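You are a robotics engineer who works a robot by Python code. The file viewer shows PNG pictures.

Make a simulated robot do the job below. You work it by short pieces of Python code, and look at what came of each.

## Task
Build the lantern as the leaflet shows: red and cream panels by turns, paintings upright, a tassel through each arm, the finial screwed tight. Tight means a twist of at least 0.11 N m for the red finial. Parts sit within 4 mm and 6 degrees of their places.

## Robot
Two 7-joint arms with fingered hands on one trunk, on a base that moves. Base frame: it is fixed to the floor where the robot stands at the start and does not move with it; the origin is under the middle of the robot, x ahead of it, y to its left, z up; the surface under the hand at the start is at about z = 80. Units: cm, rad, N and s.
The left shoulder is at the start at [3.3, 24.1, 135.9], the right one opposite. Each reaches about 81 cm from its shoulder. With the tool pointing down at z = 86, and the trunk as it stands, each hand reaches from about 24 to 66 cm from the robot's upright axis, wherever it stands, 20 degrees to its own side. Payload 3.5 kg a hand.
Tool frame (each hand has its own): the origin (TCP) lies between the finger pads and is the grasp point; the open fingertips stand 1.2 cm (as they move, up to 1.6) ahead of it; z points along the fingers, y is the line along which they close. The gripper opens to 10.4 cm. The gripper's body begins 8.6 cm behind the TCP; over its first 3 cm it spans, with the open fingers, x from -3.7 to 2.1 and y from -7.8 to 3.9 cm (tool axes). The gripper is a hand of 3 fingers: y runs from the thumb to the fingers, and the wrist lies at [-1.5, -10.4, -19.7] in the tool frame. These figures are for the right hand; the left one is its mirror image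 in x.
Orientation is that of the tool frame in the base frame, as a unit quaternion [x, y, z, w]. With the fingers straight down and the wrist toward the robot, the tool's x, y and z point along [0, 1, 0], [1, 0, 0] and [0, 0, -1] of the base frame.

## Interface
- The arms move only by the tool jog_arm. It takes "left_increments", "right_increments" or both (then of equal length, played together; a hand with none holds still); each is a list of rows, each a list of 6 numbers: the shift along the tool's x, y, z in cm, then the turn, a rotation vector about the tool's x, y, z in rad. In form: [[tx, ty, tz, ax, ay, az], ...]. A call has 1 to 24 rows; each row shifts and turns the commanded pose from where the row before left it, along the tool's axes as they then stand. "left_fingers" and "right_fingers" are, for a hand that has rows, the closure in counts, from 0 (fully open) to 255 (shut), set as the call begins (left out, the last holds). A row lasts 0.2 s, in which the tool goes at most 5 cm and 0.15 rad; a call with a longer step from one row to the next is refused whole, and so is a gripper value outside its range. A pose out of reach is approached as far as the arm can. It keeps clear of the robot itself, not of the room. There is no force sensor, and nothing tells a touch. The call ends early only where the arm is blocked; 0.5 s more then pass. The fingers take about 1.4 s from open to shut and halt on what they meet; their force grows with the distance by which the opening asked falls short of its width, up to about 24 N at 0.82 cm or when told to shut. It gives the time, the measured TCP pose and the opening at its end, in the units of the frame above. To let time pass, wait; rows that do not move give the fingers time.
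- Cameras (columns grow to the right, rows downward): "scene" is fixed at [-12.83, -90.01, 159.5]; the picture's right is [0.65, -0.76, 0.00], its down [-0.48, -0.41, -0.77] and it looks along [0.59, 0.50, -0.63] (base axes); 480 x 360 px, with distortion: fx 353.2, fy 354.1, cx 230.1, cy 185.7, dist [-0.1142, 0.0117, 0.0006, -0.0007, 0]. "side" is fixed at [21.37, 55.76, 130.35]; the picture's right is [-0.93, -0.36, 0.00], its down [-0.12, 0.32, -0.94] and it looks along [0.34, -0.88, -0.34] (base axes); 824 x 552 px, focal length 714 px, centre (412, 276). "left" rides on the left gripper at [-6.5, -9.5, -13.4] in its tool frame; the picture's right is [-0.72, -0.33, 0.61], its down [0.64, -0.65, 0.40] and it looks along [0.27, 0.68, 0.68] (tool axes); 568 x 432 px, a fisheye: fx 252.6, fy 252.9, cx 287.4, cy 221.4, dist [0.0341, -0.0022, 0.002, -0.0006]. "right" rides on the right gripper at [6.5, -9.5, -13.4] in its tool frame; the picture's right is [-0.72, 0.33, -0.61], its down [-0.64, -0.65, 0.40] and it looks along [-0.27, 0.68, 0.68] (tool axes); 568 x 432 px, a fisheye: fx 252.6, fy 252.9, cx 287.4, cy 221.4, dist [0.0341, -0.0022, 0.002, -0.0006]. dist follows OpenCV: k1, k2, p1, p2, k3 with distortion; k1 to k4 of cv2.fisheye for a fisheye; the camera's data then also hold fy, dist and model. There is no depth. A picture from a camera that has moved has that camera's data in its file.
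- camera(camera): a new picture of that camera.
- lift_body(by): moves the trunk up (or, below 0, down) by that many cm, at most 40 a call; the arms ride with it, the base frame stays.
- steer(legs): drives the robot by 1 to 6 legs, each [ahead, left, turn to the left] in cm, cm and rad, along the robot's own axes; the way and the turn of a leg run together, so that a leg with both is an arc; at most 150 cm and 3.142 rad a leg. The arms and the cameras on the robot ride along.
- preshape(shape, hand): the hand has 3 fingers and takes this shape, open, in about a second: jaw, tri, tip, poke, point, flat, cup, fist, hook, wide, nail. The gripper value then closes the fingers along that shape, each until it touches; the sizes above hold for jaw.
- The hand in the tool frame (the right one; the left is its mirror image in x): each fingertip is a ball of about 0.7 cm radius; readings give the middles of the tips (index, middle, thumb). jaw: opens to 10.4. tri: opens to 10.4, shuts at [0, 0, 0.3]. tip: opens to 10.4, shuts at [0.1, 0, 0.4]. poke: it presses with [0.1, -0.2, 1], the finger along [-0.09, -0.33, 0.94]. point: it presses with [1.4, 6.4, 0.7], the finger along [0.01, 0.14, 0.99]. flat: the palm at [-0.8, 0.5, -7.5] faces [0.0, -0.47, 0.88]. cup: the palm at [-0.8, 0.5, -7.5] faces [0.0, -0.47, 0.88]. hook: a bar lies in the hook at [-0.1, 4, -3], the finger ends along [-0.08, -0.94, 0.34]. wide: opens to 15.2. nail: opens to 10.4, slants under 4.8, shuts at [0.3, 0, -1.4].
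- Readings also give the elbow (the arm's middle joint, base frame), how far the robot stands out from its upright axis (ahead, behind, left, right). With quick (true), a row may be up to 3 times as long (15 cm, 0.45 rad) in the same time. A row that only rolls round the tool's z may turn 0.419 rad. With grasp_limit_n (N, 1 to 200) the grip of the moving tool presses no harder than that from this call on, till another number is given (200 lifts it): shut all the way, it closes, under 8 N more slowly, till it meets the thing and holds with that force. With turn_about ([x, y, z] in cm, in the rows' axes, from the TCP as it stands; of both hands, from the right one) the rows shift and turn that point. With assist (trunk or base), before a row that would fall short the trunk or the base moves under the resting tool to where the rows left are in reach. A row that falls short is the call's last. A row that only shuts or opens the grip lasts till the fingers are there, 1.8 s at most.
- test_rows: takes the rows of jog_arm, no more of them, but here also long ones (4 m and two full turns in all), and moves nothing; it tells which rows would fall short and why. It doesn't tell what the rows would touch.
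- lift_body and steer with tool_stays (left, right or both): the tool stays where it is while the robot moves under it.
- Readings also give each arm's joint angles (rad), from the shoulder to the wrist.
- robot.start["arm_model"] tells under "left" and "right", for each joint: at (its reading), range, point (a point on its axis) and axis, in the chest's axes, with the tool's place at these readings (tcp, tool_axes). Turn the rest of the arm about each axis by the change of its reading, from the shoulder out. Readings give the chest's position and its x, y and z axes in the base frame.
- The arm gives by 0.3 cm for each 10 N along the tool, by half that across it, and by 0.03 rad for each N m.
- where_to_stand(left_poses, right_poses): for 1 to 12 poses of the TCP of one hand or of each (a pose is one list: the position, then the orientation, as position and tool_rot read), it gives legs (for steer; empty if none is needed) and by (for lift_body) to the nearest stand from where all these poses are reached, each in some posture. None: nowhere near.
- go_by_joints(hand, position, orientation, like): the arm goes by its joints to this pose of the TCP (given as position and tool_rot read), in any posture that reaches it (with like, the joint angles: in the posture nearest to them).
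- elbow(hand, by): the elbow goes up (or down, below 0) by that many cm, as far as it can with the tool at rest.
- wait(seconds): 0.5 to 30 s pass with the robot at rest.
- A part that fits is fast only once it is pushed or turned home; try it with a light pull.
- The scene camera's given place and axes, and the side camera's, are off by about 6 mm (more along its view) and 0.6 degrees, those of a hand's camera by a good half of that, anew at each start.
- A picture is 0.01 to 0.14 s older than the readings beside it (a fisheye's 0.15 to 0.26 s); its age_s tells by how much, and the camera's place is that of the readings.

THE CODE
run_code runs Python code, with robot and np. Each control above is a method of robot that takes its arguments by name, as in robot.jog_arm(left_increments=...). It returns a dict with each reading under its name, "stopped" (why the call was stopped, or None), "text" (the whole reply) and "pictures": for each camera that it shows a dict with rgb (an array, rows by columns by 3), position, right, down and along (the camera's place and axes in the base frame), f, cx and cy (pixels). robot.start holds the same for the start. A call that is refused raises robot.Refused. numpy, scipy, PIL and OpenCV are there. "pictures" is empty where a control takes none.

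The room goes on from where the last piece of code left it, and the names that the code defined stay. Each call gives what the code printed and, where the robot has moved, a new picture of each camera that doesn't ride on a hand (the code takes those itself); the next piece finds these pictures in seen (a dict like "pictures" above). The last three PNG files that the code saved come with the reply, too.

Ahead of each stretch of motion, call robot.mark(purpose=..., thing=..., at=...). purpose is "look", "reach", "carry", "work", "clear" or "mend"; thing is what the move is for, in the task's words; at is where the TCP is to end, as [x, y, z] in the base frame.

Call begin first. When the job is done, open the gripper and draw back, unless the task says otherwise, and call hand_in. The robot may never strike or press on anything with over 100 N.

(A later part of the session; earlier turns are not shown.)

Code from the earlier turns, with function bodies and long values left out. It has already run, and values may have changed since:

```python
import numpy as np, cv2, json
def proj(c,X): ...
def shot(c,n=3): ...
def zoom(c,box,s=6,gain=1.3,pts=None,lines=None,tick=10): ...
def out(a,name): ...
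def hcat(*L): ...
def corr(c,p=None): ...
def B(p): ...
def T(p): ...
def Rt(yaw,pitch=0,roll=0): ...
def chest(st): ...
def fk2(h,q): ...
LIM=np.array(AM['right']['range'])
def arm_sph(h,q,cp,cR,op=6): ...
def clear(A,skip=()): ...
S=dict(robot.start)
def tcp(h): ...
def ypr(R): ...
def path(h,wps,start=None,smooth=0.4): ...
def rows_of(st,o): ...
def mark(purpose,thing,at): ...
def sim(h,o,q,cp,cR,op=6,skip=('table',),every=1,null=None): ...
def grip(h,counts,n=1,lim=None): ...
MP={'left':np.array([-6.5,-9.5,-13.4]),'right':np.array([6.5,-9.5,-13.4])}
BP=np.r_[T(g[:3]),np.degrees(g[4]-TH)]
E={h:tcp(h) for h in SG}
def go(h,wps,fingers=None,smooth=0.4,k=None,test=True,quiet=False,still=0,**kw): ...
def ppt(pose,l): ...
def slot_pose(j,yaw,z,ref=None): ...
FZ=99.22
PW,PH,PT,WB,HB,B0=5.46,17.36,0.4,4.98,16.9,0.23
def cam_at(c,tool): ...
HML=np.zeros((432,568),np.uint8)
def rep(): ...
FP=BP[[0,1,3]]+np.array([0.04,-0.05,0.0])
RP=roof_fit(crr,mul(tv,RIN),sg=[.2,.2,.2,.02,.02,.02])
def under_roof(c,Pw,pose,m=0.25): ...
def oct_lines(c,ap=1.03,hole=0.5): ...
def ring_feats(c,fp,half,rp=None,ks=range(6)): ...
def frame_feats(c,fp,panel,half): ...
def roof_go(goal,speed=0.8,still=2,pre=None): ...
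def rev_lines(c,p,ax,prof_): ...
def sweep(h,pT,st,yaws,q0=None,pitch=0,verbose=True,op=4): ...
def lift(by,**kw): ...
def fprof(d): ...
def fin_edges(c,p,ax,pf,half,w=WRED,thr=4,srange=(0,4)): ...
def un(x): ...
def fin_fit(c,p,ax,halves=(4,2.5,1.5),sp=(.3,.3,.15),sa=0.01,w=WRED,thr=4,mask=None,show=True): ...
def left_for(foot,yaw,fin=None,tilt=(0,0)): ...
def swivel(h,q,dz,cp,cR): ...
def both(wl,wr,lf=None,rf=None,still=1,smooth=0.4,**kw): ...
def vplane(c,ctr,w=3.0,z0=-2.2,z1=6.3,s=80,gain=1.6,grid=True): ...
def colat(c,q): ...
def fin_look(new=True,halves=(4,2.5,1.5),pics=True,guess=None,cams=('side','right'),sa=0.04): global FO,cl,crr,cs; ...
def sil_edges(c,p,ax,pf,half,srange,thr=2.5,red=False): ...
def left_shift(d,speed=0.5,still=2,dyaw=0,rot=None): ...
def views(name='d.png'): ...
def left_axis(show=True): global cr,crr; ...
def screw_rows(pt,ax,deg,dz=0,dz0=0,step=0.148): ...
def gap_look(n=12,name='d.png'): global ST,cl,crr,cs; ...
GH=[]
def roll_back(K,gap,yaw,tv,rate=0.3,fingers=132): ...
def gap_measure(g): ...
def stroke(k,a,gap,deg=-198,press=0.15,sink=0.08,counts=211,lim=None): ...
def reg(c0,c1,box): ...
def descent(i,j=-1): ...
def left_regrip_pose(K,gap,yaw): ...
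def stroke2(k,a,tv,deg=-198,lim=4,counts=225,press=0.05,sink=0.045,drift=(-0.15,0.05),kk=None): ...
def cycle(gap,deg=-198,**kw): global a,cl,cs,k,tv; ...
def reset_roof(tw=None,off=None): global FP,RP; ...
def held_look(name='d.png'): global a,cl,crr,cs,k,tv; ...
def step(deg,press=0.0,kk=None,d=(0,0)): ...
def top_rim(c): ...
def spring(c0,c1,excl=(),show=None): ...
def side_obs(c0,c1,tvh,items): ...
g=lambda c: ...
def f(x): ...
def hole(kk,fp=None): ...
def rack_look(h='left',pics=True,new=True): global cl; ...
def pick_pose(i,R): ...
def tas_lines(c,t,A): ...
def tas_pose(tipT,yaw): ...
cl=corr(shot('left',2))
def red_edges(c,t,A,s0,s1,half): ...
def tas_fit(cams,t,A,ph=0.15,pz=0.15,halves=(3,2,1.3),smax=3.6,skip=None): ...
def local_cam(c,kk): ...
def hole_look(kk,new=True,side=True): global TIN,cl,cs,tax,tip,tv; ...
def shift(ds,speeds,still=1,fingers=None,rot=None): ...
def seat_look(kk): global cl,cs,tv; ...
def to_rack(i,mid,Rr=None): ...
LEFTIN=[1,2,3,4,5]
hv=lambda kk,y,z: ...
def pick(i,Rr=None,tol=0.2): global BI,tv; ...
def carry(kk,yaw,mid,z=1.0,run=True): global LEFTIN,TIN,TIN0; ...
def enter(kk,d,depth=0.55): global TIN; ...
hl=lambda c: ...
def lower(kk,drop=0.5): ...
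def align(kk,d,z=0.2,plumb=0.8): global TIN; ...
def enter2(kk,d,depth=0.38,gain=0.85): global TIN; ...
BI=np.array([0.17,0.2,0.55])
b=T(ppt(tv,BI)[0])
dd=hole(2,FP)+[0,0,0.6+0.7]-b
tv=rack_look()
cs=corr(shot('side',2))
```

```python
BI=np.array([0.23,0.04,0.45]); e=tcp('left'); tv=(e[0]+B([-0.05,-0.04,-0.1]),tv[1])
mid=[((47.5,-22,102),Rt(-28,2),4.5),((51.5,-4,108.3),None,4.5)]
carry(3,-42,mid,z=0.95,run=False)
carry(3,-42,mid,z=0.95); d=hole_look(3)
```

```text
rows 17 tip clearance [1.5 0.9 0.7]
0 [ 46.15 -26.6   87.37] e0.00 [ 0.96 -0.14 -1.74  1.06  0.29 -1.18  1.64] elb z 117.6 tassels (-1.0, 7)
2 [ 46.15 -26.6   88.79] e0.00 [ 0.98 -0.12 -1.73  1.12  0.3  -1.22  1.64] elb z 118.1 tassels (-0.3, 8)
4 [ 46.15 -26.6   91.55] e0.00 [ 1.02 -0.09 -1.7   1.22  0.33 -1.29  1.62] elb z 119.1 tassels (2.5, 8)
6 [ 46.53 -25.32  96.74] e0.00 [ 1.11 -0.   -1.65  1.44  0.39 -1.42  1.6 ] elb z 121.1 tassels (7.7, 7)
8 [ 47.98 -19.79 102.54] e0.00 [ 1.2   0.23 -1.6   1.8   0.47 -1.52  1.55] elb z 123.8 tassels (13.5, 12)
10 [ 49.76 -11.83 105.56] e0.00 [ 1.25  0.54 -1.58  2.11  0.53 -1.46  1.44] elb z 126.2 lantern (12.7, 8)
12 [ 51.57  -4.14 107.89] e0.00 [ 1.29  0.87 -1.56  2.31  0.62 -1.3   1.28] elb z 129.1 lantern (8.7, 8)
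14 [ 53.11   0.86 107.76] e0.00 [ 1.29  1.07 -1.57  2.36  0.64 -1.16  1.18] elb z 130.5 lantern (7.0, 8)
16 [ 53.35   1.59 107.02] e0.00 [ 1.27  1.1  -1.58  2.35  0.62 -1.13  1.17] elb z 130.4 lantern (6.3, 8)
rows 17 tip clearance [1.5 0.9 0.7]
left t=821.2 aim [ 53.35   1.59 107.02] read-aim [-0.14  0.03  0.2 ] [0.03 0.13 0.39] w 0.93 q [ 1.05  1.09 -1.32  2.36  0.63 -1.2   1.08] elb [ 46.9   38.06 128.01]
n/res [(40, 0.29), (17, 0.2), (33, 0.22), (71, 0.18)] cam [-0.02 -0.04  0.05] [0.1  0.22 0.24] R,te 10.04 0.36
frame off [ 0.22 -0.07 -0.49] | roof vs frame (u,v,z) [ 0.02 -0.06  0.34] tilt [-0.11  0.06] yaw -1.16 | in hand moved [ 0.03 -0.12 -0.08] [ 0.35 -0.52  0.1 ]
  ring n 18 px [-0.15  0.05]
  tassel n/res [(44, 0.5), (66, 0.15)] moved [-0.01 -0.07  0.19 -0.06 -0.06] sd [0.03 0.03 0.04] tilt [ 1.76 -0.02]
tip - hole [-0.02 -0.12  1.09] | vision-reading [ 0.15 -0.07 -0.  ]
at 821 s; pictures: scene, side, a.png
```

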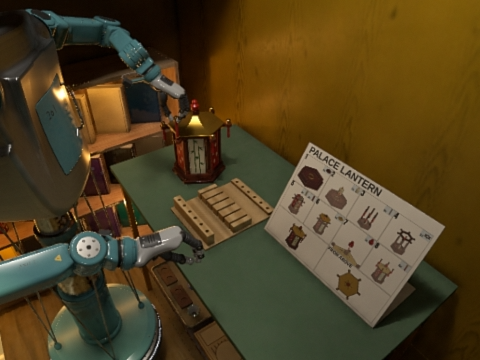

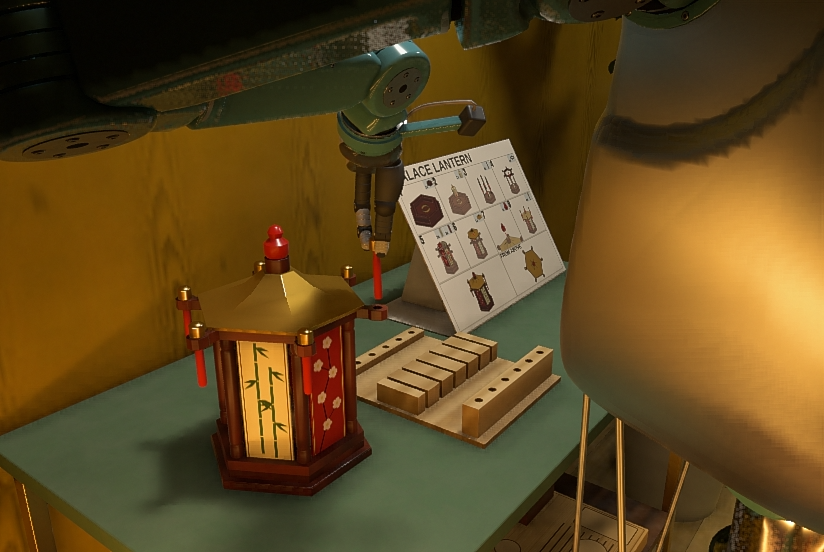

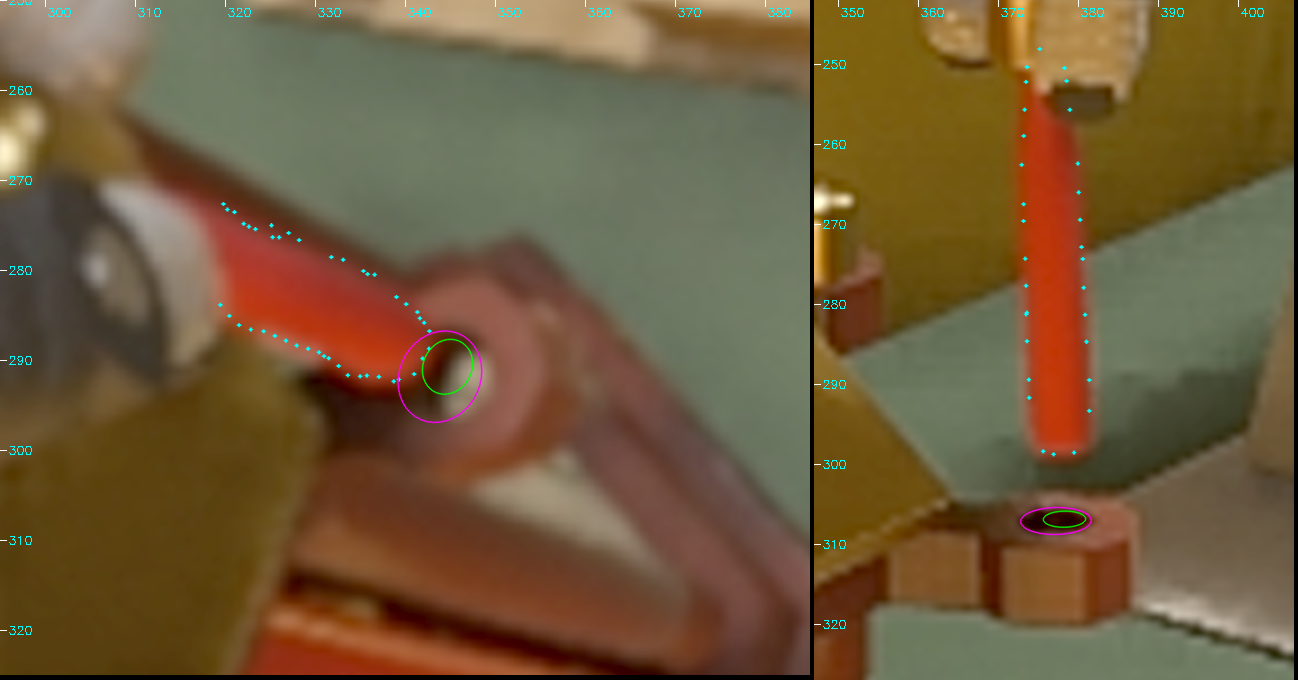

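```python
d=align(3,d,z=0.3,plumb=0.0)
```

```text
left t=822.3 aim [ 53.37   1.66 106.43] read-aim [-0.02  0.08  0.05] [-0.01  0.1   0.41] w 0.93 q [ 1.03  1.09 -1.33  2.35  0.6  -1.19  1.08] elb [ 46.63  38.23 127.52]
n/res [(37, 0.44), (16, 0.18), (31, 0.21), (72, 0.17)] cam [-0.07  0.02  0.12] [0.11 0.11 0.22] R,te 10.04 0.36
frame off [ 0.21 -0.06 -0.47] | roof vs frame (u,v,z) [ 0.   -0.04  0.36] tilt [-0.06  0.04] yaw -1.20 | in hand moved [-0.03  0.03  0.02] [ 0.02  0.05 -0.01]
  ring n 16 px [-0.15 -0.  ]
  tassel n/res [(50, 0.33), (64, 0.18)] moved [-0.12  0.04  0.01 -0.07  0.11] sd [0.03 0.02 0.06] tilt [ 2.91 -1.04]
tip - hole [-0.16  0.03  0.37] | vision-reading [-0.03 -0.09 -0.09]
at 822 s; pictures: scene, side, a.png, b.png
```

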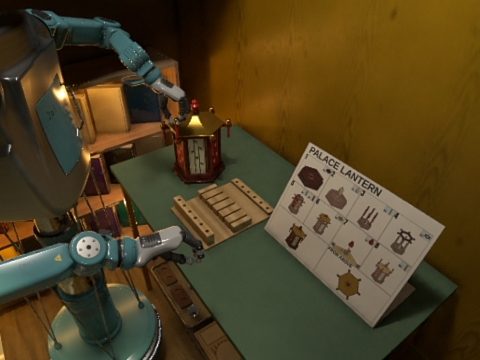

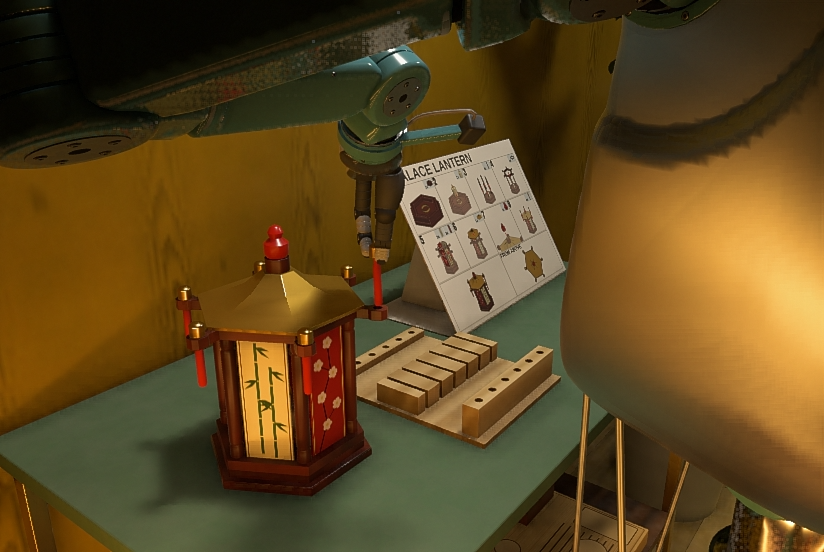

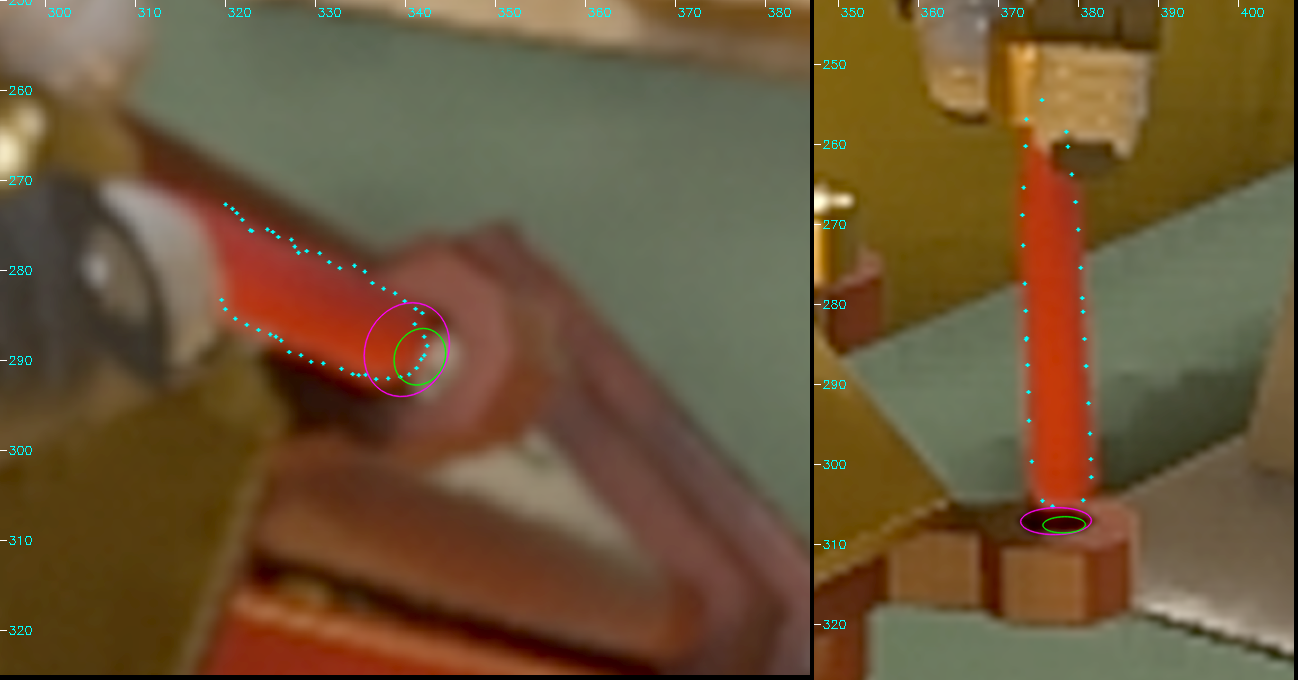

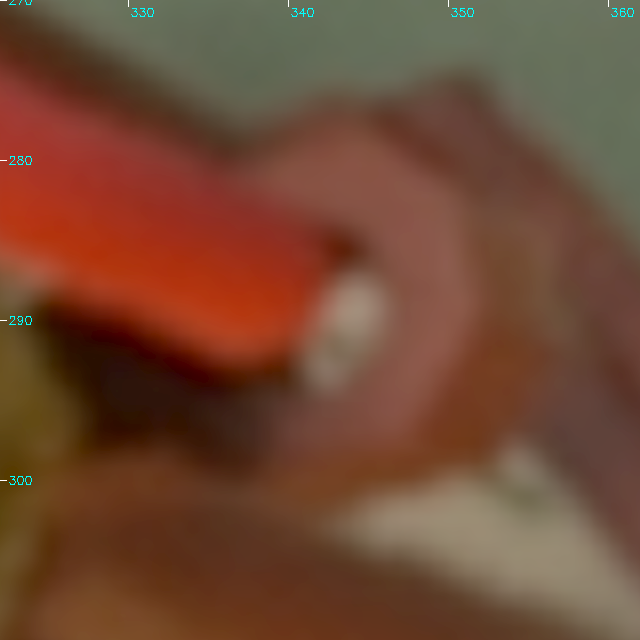

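```python
d=enter2(3,np.array([-0.11,-0.02,0.33]),gain=0.85)
```

```text
left t=823.8 aim [ 53.45   1.76 105.77] read-aim [-0.03 -0.03 -0.01] [ 0. -0. -0.] w 0.93 q [ 1.04  1.09 -1.37  2.33  0.58 -1.17  1.1 ] elb [ 46.94  38.13 127.57]
n/res [(32, 0.25), (7, 0.26), (27, 0.15), (70, 0.18)] cam [0.13 0.17 0.24] [0.1  0.01 0.36] R,te 10.04 0.36
frame off [ 0.18 -0.08 -0.55] | roof vs frame (u,v,z) [ 0.03 -0.02  0.36] tilt [-0.09  0.02] yaw -0.97 | in hand moved [-0.   -0.01 -0.  ] [ 0.02 -0.03  0.14]
  ring n 13 px [-0.07  0.11]
  tassel n/res [(38, 0.39), (50, 0.18)] moved [-0.26  0.09 -0.07 -0.02  0.09] sd [0.06 0.05 0.15] tilt [ 4.51 -2.05]
tip - hole [-0.16  0.28 -0.46] | vision-reading [ 0.11  0.07 -0.3 ]
hand sank 0.93 bead slid px [-0.01  0.02] [[-0.61, 0.91, 0.4], [1.07, 0.98, 0.46], [0.02, -1.44, 0.29]]
at 824 s; pictures: scene, side, a.png, b.png
```

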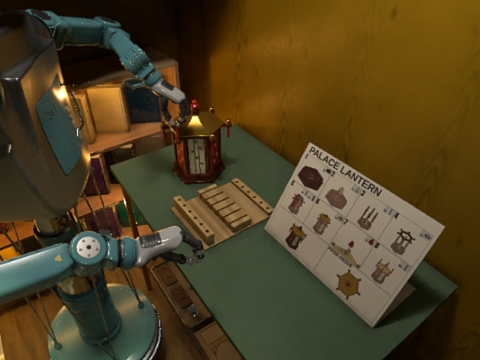

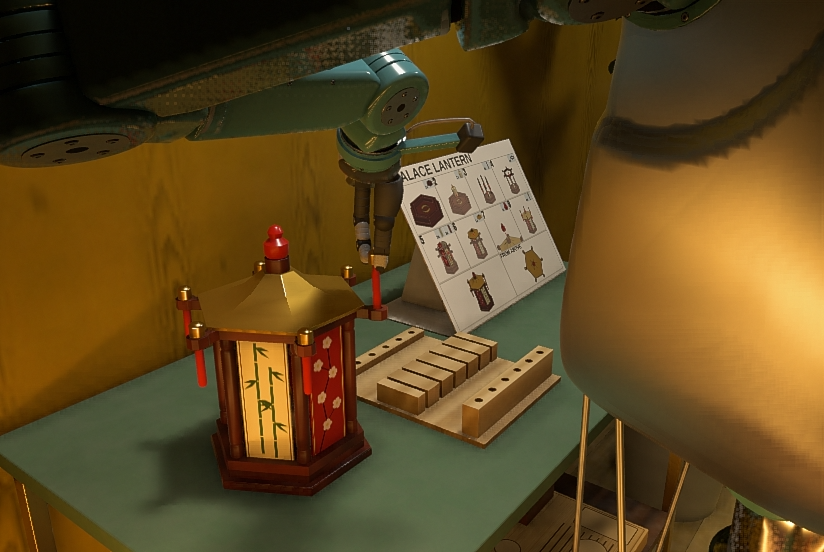

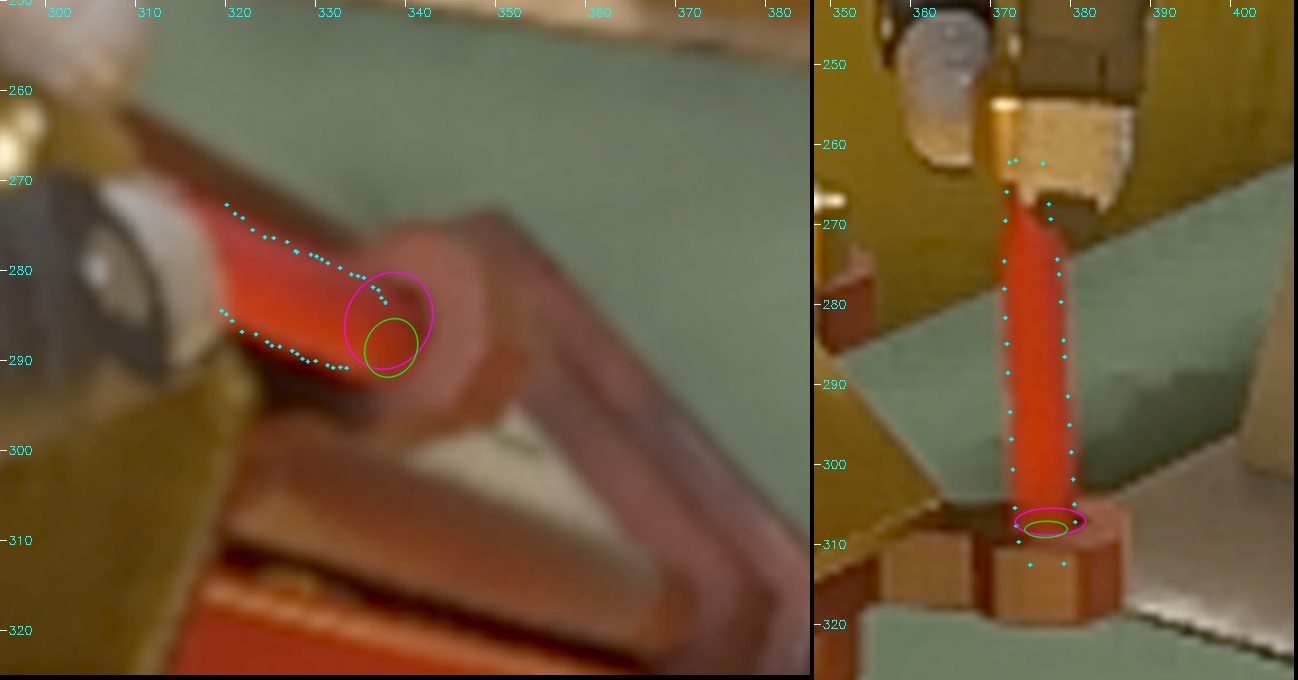

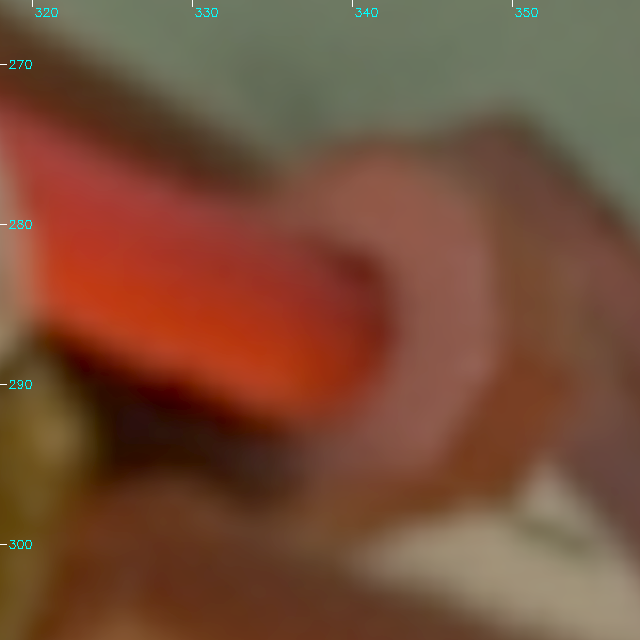

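```python
BI=np.array([0.23,0.06,0.47]); lower(3,drop=0.78); seat_look(3)
```

```text
to go [-0.22 -0.19 -4.39]
left t=825.9 aim [ 53.2    1.55 101.37] read-aim [-0.    0.02  0.12] [ 0. -0. -0.] w 0.95 q [ 0.94  1.05 -1.41  2.26  0.45 -1.1   1.13] elb [ 46.05  37.82 125.17]
n/res [(28, 0.31), (8, 0.25), (19, 0.21), (70, 0.18)] cam [ 0.05 -0.02  0.09] [0.14 0.15 0.27] R,te 10.04 0.36
frame off [ 0.12 -0.22 -0.61] | roof vs frame (u,v,z) [0.15 0.05 0.32] tilt [-0.12  0.02] yaw -0.93 | in hand moved [ 0.06 -0.06 -0.03] [-0.01 -0.04 -0.02]
bead - hole [-0.08 -0.09  1.62] [[-0.61, 0.91, 0.4], [1.05, 0.96, 0.32], [-0.09, -1.33, 0.2]]
at 826 s; pictures: scene, side, a.png
```

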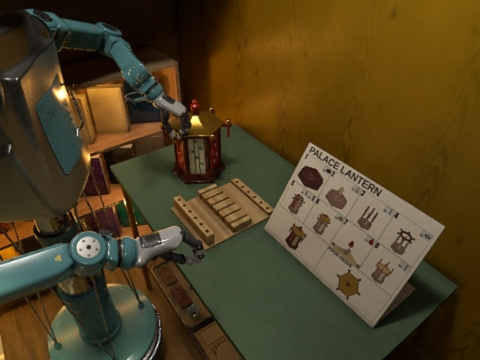

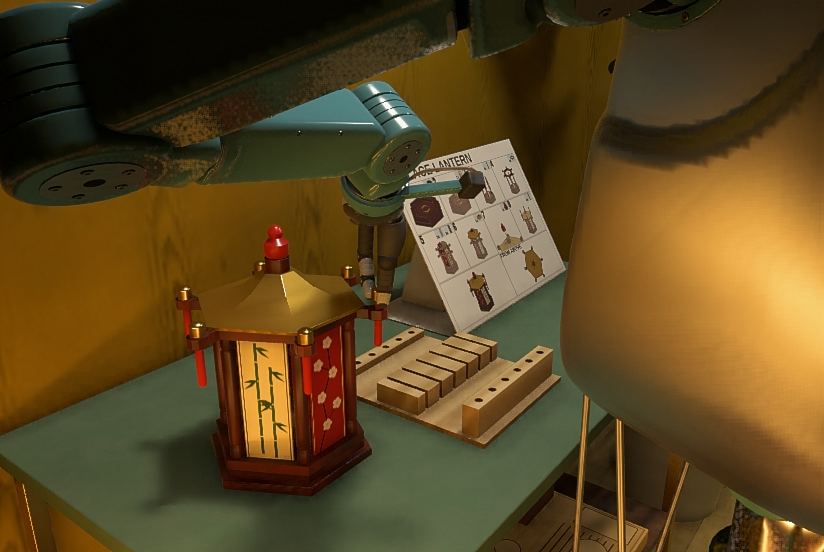

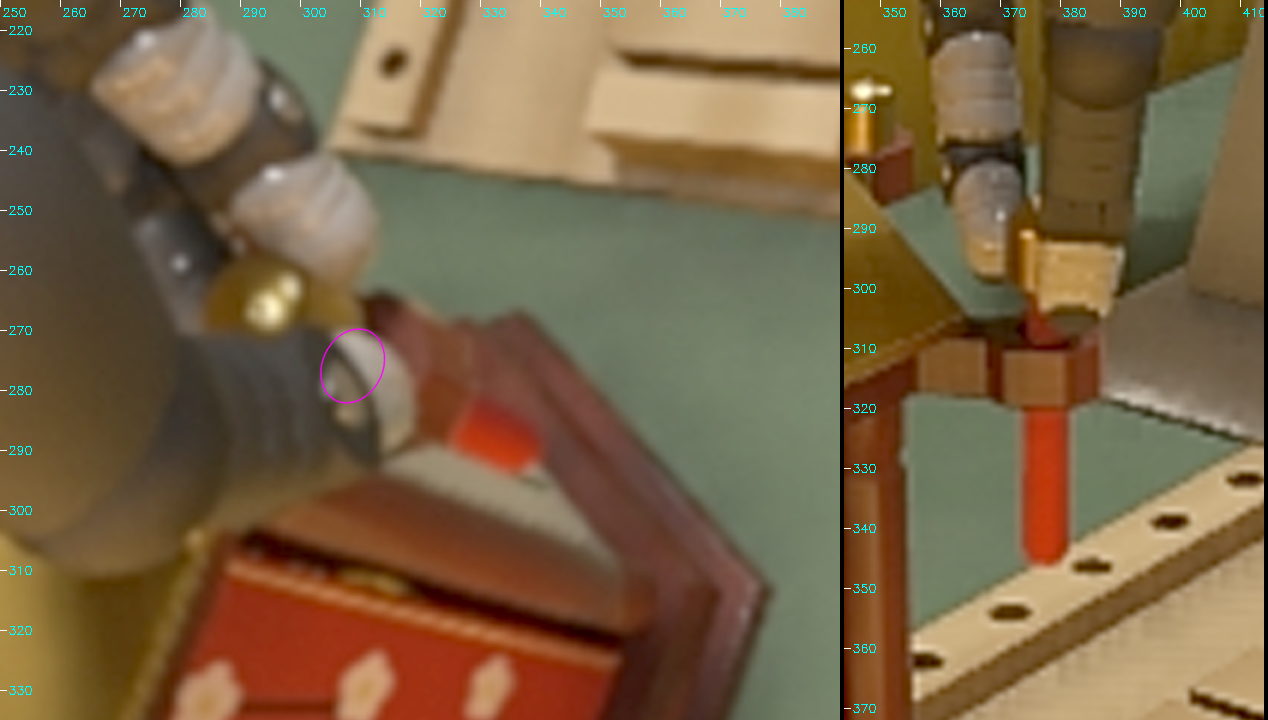

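```python
cp,cR=chest(S); q0=np.array(S['left_joint angles']); print(LIM.T)
def face_pts(an):
    n=np.array([np.cos(np.radians(an)),np.sin(np.radians(an)),0]); t=np.array([-n[1],n[0],0])
    return np.array([np.r_[BP[:2],0]+n*7.4+t*s+[0,0,z] for s in (-2.6,2.6) for z in (83.3,92)]),n
FA=[face_pts(BP[3]-30),face_pts(BP[3]+30)]
HMd=cv2.dilate(HML.astype(np.uint8),np.ones((15,15)))
def vis(tool):
    c=cam_at(cl,tool); sc=[]
    for P,n in FA:
        Pw=B(P); uv=proj(c,Pw); v=T(c['position'])-P; v/=np.linalg.norm(v,axis=1)[:,None]
        ins=(uv[:,0]>5)&(uv[:,0]<563)&(uv[:,1]>5)&(uv[:,1]<427)&(np.hypot(uv[:,0]-287,uv[:,1]-221)<283)&((Pw-c['position'])@c['along']>0)
        qx=np.clip(uv.astype(int),0,[567,431]); ok=ins&(HMd[qx[:,1],qx[:,0]]==0)&~under_roof(c,Pw,RP,m=0.1)
        sc.append((v@n).min() if ok.all() else -1)
    return sc
rng=np.random.default_rng(0); res=[]
import time; t0=time.time()
for it in range(60000):
    if time.time()-t0>100: break
    q=np.clip(np.array([1.5,1.2,-1.8,1.0,1.2,-0.5,0.0])+rng.normal(size=7)*[0.3,0.3,0.4,0.5,1.0,0.8,1.4],LIM[:,0]+0.1,LIM[:,1]-0.1)
    p,R,pts,ax=fk2('left',q); tool=(cp+cR@p,cR@R); cpos=T(tool[0]+tool[1]@MP['left'])
    if cpos[0]<74.5 or cpos[1]<8 or cpos[2]>125: continue
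    s=vis(tool)
    if min(s)>0.12:
        cc=clear(arm_sph('left',q,cp,cR,3)); m=min(v[0] for v in cc.values())
        if m>5: res.append((np.linalg.norm(q-q0),min(s),m,q,tool))
print(it,len(res)); res.sort(key=lambda r:r[0]-3*r[1])
for r in res[:12]: print(round(r[0],2),round(r[1],2),r[2],r[3],T(r[4][0]),ypr(r[4][1]),T(r[4][0]+r[4][1]@MP['left']))
```

```text
[[-1.15 -0.4  -2.57  0.03 -2.86 -2.01 -3.  ]
 [ 2.97  2.57  2.57  2.51  2.86  2.01  3.  ]]
59999 73
1.88 0.24 9.6 [ 1.39  0.84 -1.62  0.74  1.39 -1.16  1.03] [ 81.01  23.91 102.08] [ 33.83 -20.68  -0.59] [ 81.12  16.33 118.03]
1.96 0.22 11.6 [ 1.75  0.99 -2.08  1.16  1.48 -1.28  1.78] [ 77.12  25.16 106.7 ] [ 63.38 -19.07  -0.89] [ 80.7   18.25 122.57]
2.03 0.24 6.6 [ 1.34  0.83 -1.42  0.62  1.47 -1.03  0.72] [ 83.9   22.29 103.65] [ 20.93 -19.6  -12.73] [ 81.3   17.66 120.5 ]
1.89 0.19 6.9 [ 1.39  0.85 -1.65  0.8   1.5  -1.12  0.92] [ 79.52  20.92 101.49] [ 24.81 -24.55  -3.88] [ 79.22  14.64 117.99]
2.13 0.26 9.3 [ 1.49  0.85 -1.64  0.53  1.48 -1.29  0.92] [ 81.41  30.17 107.03] [ 43.06 -23.59   0.54] [ 83.47  23.03 123.05]
1.94 0.18 6.4 [ 1.1   1.   -0.96  1.1   1.59 -1.83  1.7 ] [ 67.09  17.79 108.61] [ 85.09 -52.55  24.53] [ 78.68  18.56 121.92]
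2.11 0.19 8.9 [ 0.79  0.97 -0.56  1.21  1.08 -1.91  2.37] [ 70.41  26.68 103.51] [115.98 -27.19  10.56] [ 79.66  27.88 118.51]
2.12 0.18 12.9 [ 1.33  0.89 -1.06  0.54  1.21 -1.7   0.61] [ 73.59  30.78 108.64] [ 36.36 -42.44   7.67] [ 79.57  24.96 124.21]
2.1 0.17 9.2 [ 1.69  0.89 -2.09  0.97  1.73 -0.91  1.25] [ 81.96  18.18 106.54] [ 32.57 -22.3  -15.44] [ 80.69  14.17 123.7 ]
2.3 0.23 13.0 [ 1.22  0.92 -1.7   0.55  1.9  -1.04  0.91] [76.74 29.55 95.2 ] [ 45.91 -35.81  -8.99] [ 80.29  27.   112.32]
2.08 0.15 8.8 [ 1.5   1.15 -1.88  1.05  1.83 -1.53  1.57] [ 65.94  29.89 102.62] [ 87.88 -39.31  25.21] [ 77.47  28.04 115.87]
2.28 0.21 10.1 [ 1.44  1.07 -1.66  0.92  1.79 -1.79  2.  ] [ 67.16  28.64 105.91] [115.43 -28.54  31.29] [ 80.39  29.96 117.54]
at 826 s; pictures: none, as the robot has not moved
```

```python
E['left']=tv; p0=T(tv[0]); RL=Rt(33,-20,0); PL=np.array([80.3,23.5,103])
wl=[(p0+[0,0,1.5],tv[1],1.0),(p0+[0,0,5],tv[1],2.5),((57.5,11,109),Rt(-15,0),4.5,0.14),((66,23,108),Rt(10,-9),4.5,0.14),(PL,RL,4.5,0.14)]
st,o=path('left',wl,start=E['left']); qe=sim('left',o,q0,cp,cR,op=3,every=1); print(vis((B(PL),RL)))
print(robot.test_rows(left_increments=rows_of(st,o))['text'])
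wb=[((66,32,106),Rt(15,-5),4.5),((46,40,98),Rt(0,20),4.5)]
st2,o2=path('left',wb,start=o[-1]); sim('left',o2,qe,cp,cR,op=10,every=2)
```

```text
0 [ 53.15   1.4  101.58] e0.00 [ 0.95  1.05 -1.41  2.27  0.46 -1.1   1.12] elb z 125.4 lantern (0.9, 8)
1 [ 53.15   1.4  102.43] e0.00 [ 0.96  1.06 -1.4   2.28  0.48 -1.11  1.11] elb z 125.8 lantern (1.7, 8)
2 [ 53.16   1.43 104.15] e0.00 [ 1.    1.07 -1.38  2.31  0.53 -1.15  1.1 ] elb z 126.5 lantern (3.4, 8)
3 [ 53.57   2.33 105.98] e0.00 [ 1.03  1.1  -1.35  2.35  0.58 -1.19  1.12] elb z 127.5 lantern (5.2, 8)
4 [ 54.55   4.49 107.17] e0.00 [ 1.04  1.16 -1.32  2.38  0.61 -1.24  1.18] elb z 128.5 lantern (4.8, 8)
5 [ 55.83   7.31 107.96] e0.00 [ 1.05  1.22 -1.3   2.39  0.63 -1.29  1.26] elb z 129.6 lantern (3.1, 8)
6 [ 57.3   10.25 108.59] e0.00 [ 1.05  1.29 -1.27  2.38  0.67 -1.32  1.33] elb z 130.6 lantern (2.9, 7)
7 [ 59.33  13.54 108.75] e0.00 [ 1.06  1.35 -1.25  2.32  0.74 -1.32  1.35] elb z 131.7 lantern (3.9, 7)
8 [ 61.84  17.12 108.49] e0.00 [ 1.07  1.4  -1.24  2.22  0.83 -1.29  1.34] elb z 132.5 lantern (7.1, 7)
9 [ 64.49  20.55 108.12] e0.00 [ 1.08  1.42 -1.23  2.08  0.91 -1.28  1.31] elb z 132.9 lantern (7.7, 7)
10 [ 67.8   22.62 107.3 ] e0.00 [ 1.09  1.36 -1.22  1.89  0.98 -1.29  1.28] elb z 132.2 arms (7.9, 12)
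11 [ 71.83  23.2  105.96] e0.00 [ 1.12  1.24 -1.21  1.63  1.02 -1.31  1.24] elb z 130.8 arms (8.3, 12)
12 [ 76.07  23.35 104.48] e0.00 [ 1.16  1.08 -1.2   1.31  1.06 -1.32  1.17] elb z 129.4 lantern (9.1, 12)
13 [ 79.12  23.46 103.41] e0.00 [ 1.2   0.93 -1.2   1.01  1.08 -1.32  1.08] elb z 128.8 arms (9.4, 12)
14 [ 80.3  23.5 103. ] e0.00 [ 1.23  0.86 -1.2   0.86  1.08 -1.31  1.04] elb z 128.7 arms (9.7, 12)
[np.float64(0.23159771739545082), np.float64(0.21463006512265043)]
every row is in reach
left fingertips at the last pose, as now bent (base frame): [[84.5, 2.1, 102.4], [84.1, 3.8, 102.5], [82.4, 2.0, 103.4]]
0 [ 79.26  24.12 103.22] e0.00 [ 1.2   0.94 -1.2   0.99  1.08 -1.31  1.08] elb z 128.7 arms (8.3, 12)
2 [ 72.83  27.94 104.57] e0.00 [ 1.06  1.3  -1.21  1.57  1.02 -1.22  1.23] elb z 131.1 arms (8.5, 12)
4 [ 65.27  32.15 105.25] e0.00 [ 0.92  1.66 -1.28  2.    0.84 -0.99  1.39] elb z 136.3 arms (12.2, 12)
6 [ 57.55  35.38 102.62] e0.00 [ 0.83  1.89 -1.59  2.26  0.16 -0.77  1.88] elb z 140.5 arms (15.4, 7)
8 [49.83 38.47 99.53] e0.00 [ 0.94  1.97 -2.14  2.29 -0.73 -0.86  2.41] elb z 140.4 shelf (11.8, 1)
10 [46. 40. 98.] e0.00 [ 0.97  1.92 -2.41  2.22 -1.07 -1.04  2.61] elb z 139.2 shelf (9.3, 1)
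at 826 s; pictures: scene, side
```

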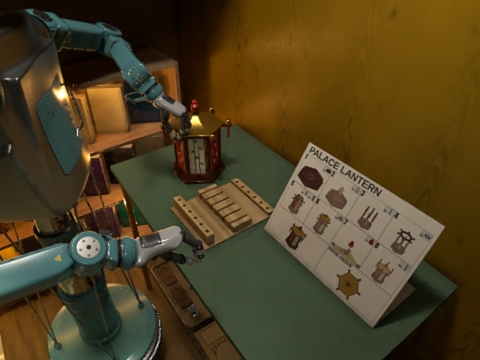

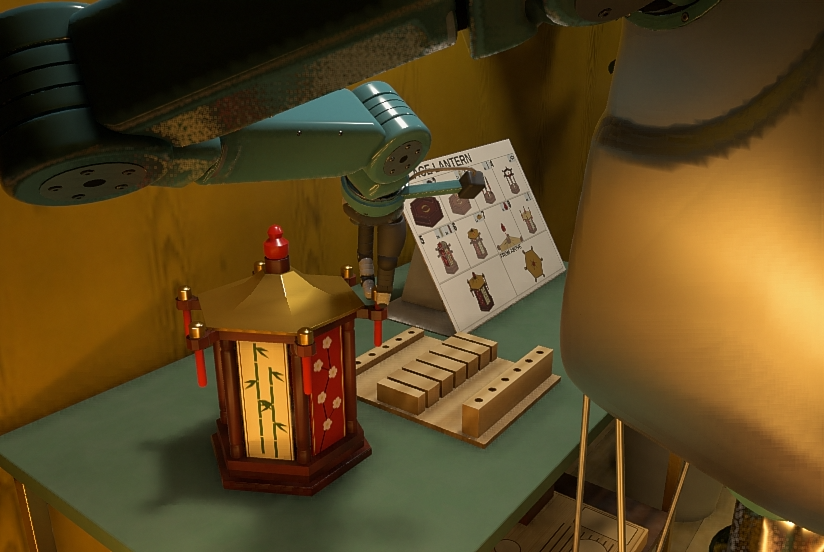

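```python
mark('clear','tassel',p0+[0,0,5]); grip('left',195,n=1)
mark('look','far panels of the lantern',PL)
wl=[(p0+[0,0,1.5],tv[1],1.0),(p0+[0,0,5.5],tv[1],2.5),((56.7,11.5,110),Rt(-15,0),4.5,0.14),((66,23.5,108.5),Rt(10,-9),4.5,0.14),(PL,RL,4.5,0.14)]
E['left']=tv; go('left',wl,still=1,k=0)
cl=corr(shot('left',3)); cs=corr(shot('side',3))
out(zoom(cl,(0,0,568,432),2,1.6),'a.png'); uv=proj(cl,B([BP[0]+3,BP[1]+2,92]))[0]; print(uv)
out(zoom(cl,(max(0,uv[0]-130),max(0,uv[1]-130),min(568,uv[0]+130),min(432,uv[1]+100)),5,2.0),'b.png')
```

```text
left t=827.3 width 2.57 [[-0.55, 1.97, 0.33], [1.14, 1.87, 0.36], [0.04, -2.02, 0.33]]
left t=831.0 aim [ 80.3  23.5 103. ] read-aim [0.06 0.39 0.39] [-0.05 -0.15  0.51] w 2.58 q [ 1.21  0.86 -1.16  0.85  1.06 -1.32  1.03] elb [ 50.08  31.83 128.67]
[472.33 384.99]
at 831 s; pictures: scene, side, a.png, b.png
```

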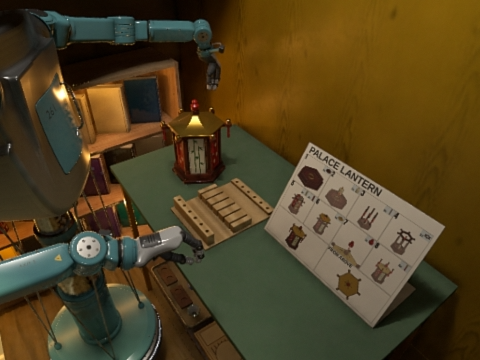

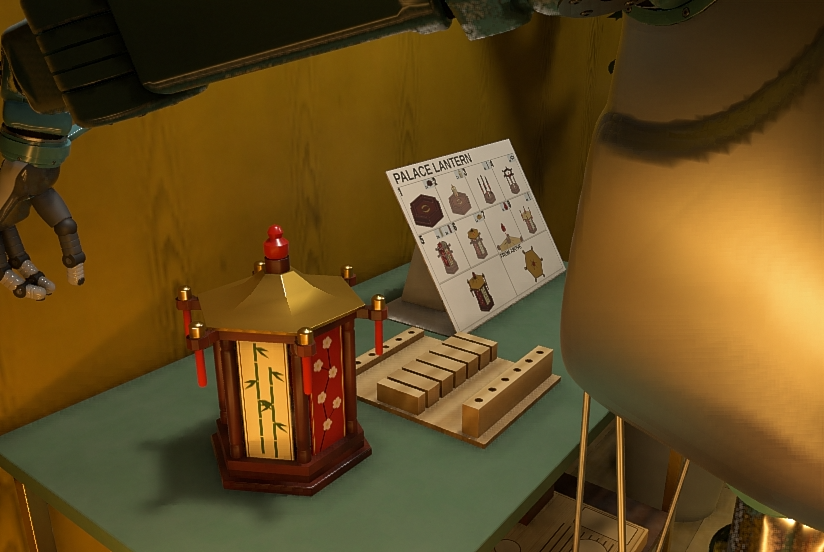

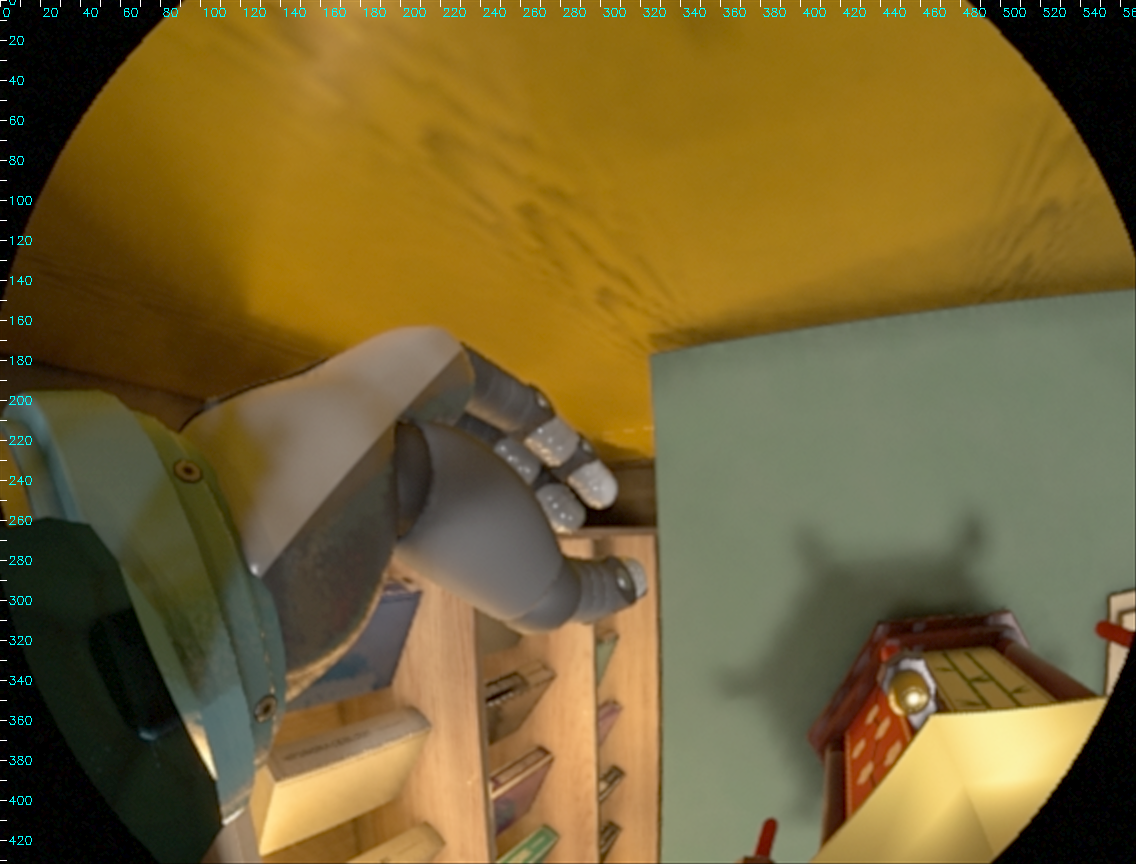

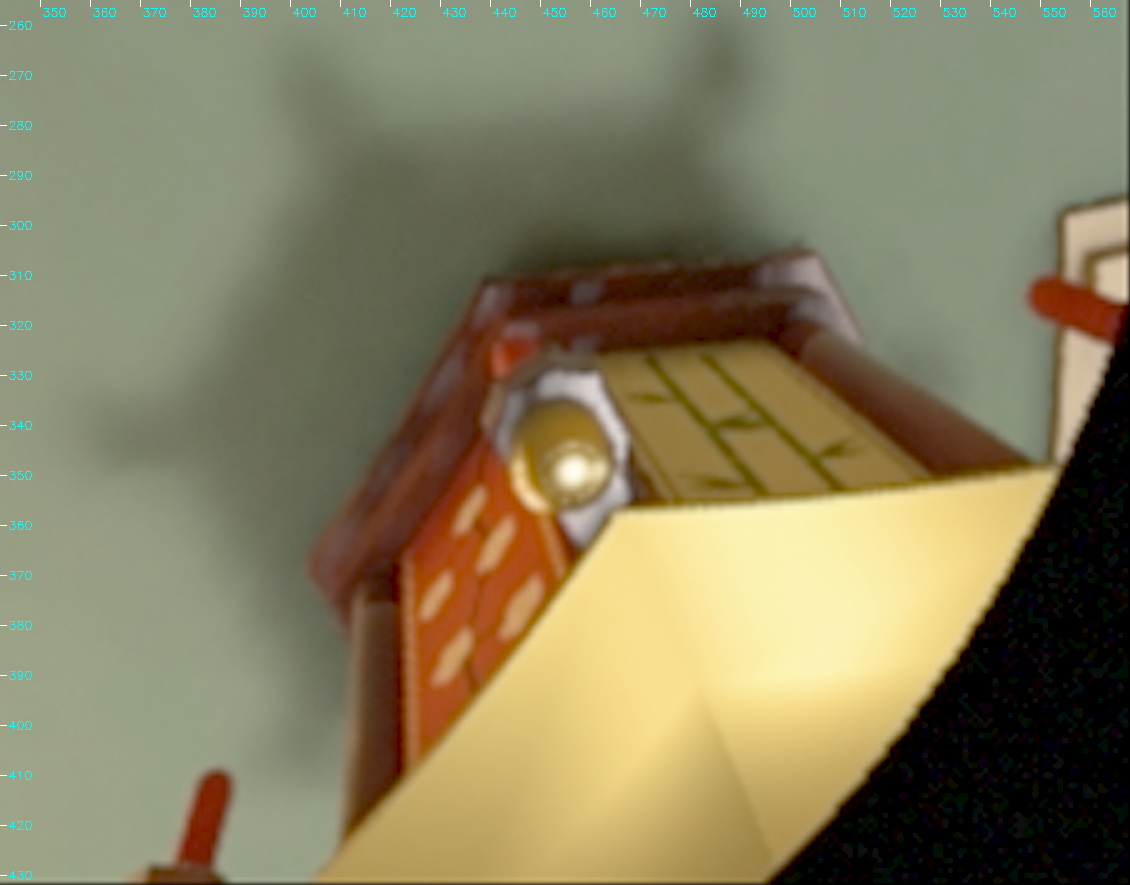

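```python
reset_roof.off=(0.15,-0.03); reset_roof.tw=-0.2; reset_roof()
k,a,tv=left_axis(False); c=left_axis.c
def panel_lines(c,js):
    L=[]
    for j in js:
        ps=slot_pose(j,BP[3]-30+60*j,FZ-PH-0.3); z0=BP[2]-ps[0][2]
        n=np.r_[np.cos(np.radians(BP[3]-30+60*j)),np.sin(np.radians(BP[3]-30+60*j)),0]; sg=np.sign(ps[1][:,1]@B(n))
        P_=np.array([[-PW/2,sg*PT/2,PH-1],[-PW/2,sg*PT/2,z0],[PW/2,sg*PT/2,z0],[PW/2,sg*PT/2,PH-1]]); P_=np.vstack([np.linspace(a_,b_,8) for a_,b_ in zip(P_[:-1],P_[1:])])
        L.append(proj(c,ppt(ps,P_)))
    return L
def tassel_lines(c): return [(proj(c,B(np.array([hole(i,FP)+[0,0,z] for z in (1.5,0,-5.8)]))),(0,255,0)) for i in range(6)]
sc=corr(shot('scene',3))
out(hcat(zoom(c,(390,295,568,432),5,2.0,lines=panel_lines(c,[0,1])),zoom(sc,(150,90,245,190),7,1.6,lines=panel_lines(sc,[3,4,5]))),'a.png')
out(zoom(cs,(160,210,400,505),5,1.6,lines=panel_lines(cs,[2,3])+tassel_lines(cs)),'b.png')
print('arms vs before finial',[np.round(reg(GH[1][0],cs,box)/8.5,2).tolist() for box in [(208,328,296,343),(318,312,355,332),(355,308,370,320)]],'base',np.round(reg(GH[1][0],cs,(290,455,330,498))/8.5,2))
print('panels',[np.round(reg(GH[1][0],cs,box)/8.5,2).tolist() for box in [(245,345,285,380),(250,420,290,458),(316,340,340,380),(318,400,342,440)]])
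print('posts',[np.round(reg(GH[1][0],cs,box)/8.5,2).tolist() for box in [(226,438,244,460),(298,440,313,462),(347,412,362,432)]])
```

```text
n/res [(9, 0.15), (18, 0.52), (22, 0.12), (64, 0.16)] cam [-0.09  0.11  0.11] [-0.06 -0.16  0.09] R,te 10.04 0.36
frame off [-0.23  0.59 -0.82] | roof vs frame (u,v,z) [ 0.29 -0.45  0.51] tilt [0.43 0.24] yaw -0.74 | in hand moved [-0.13  0.21  0.12] [-0.24  0.43  0.23]
arms vs before finial [[0.01, -0.0], [-0.03, -0.25], [-0.1, 0.01]] base [-0.03 -0.01]
panels [[0.03, -0.02], [0.02, -0.03], [-0.1, -0.0], [-0.07, 0.0]]
posts [[-0.12, -0.03], [-0.13, -0.01], [-0.11, -0.02]]
at 831 s; pictures: a.png, b.png
```

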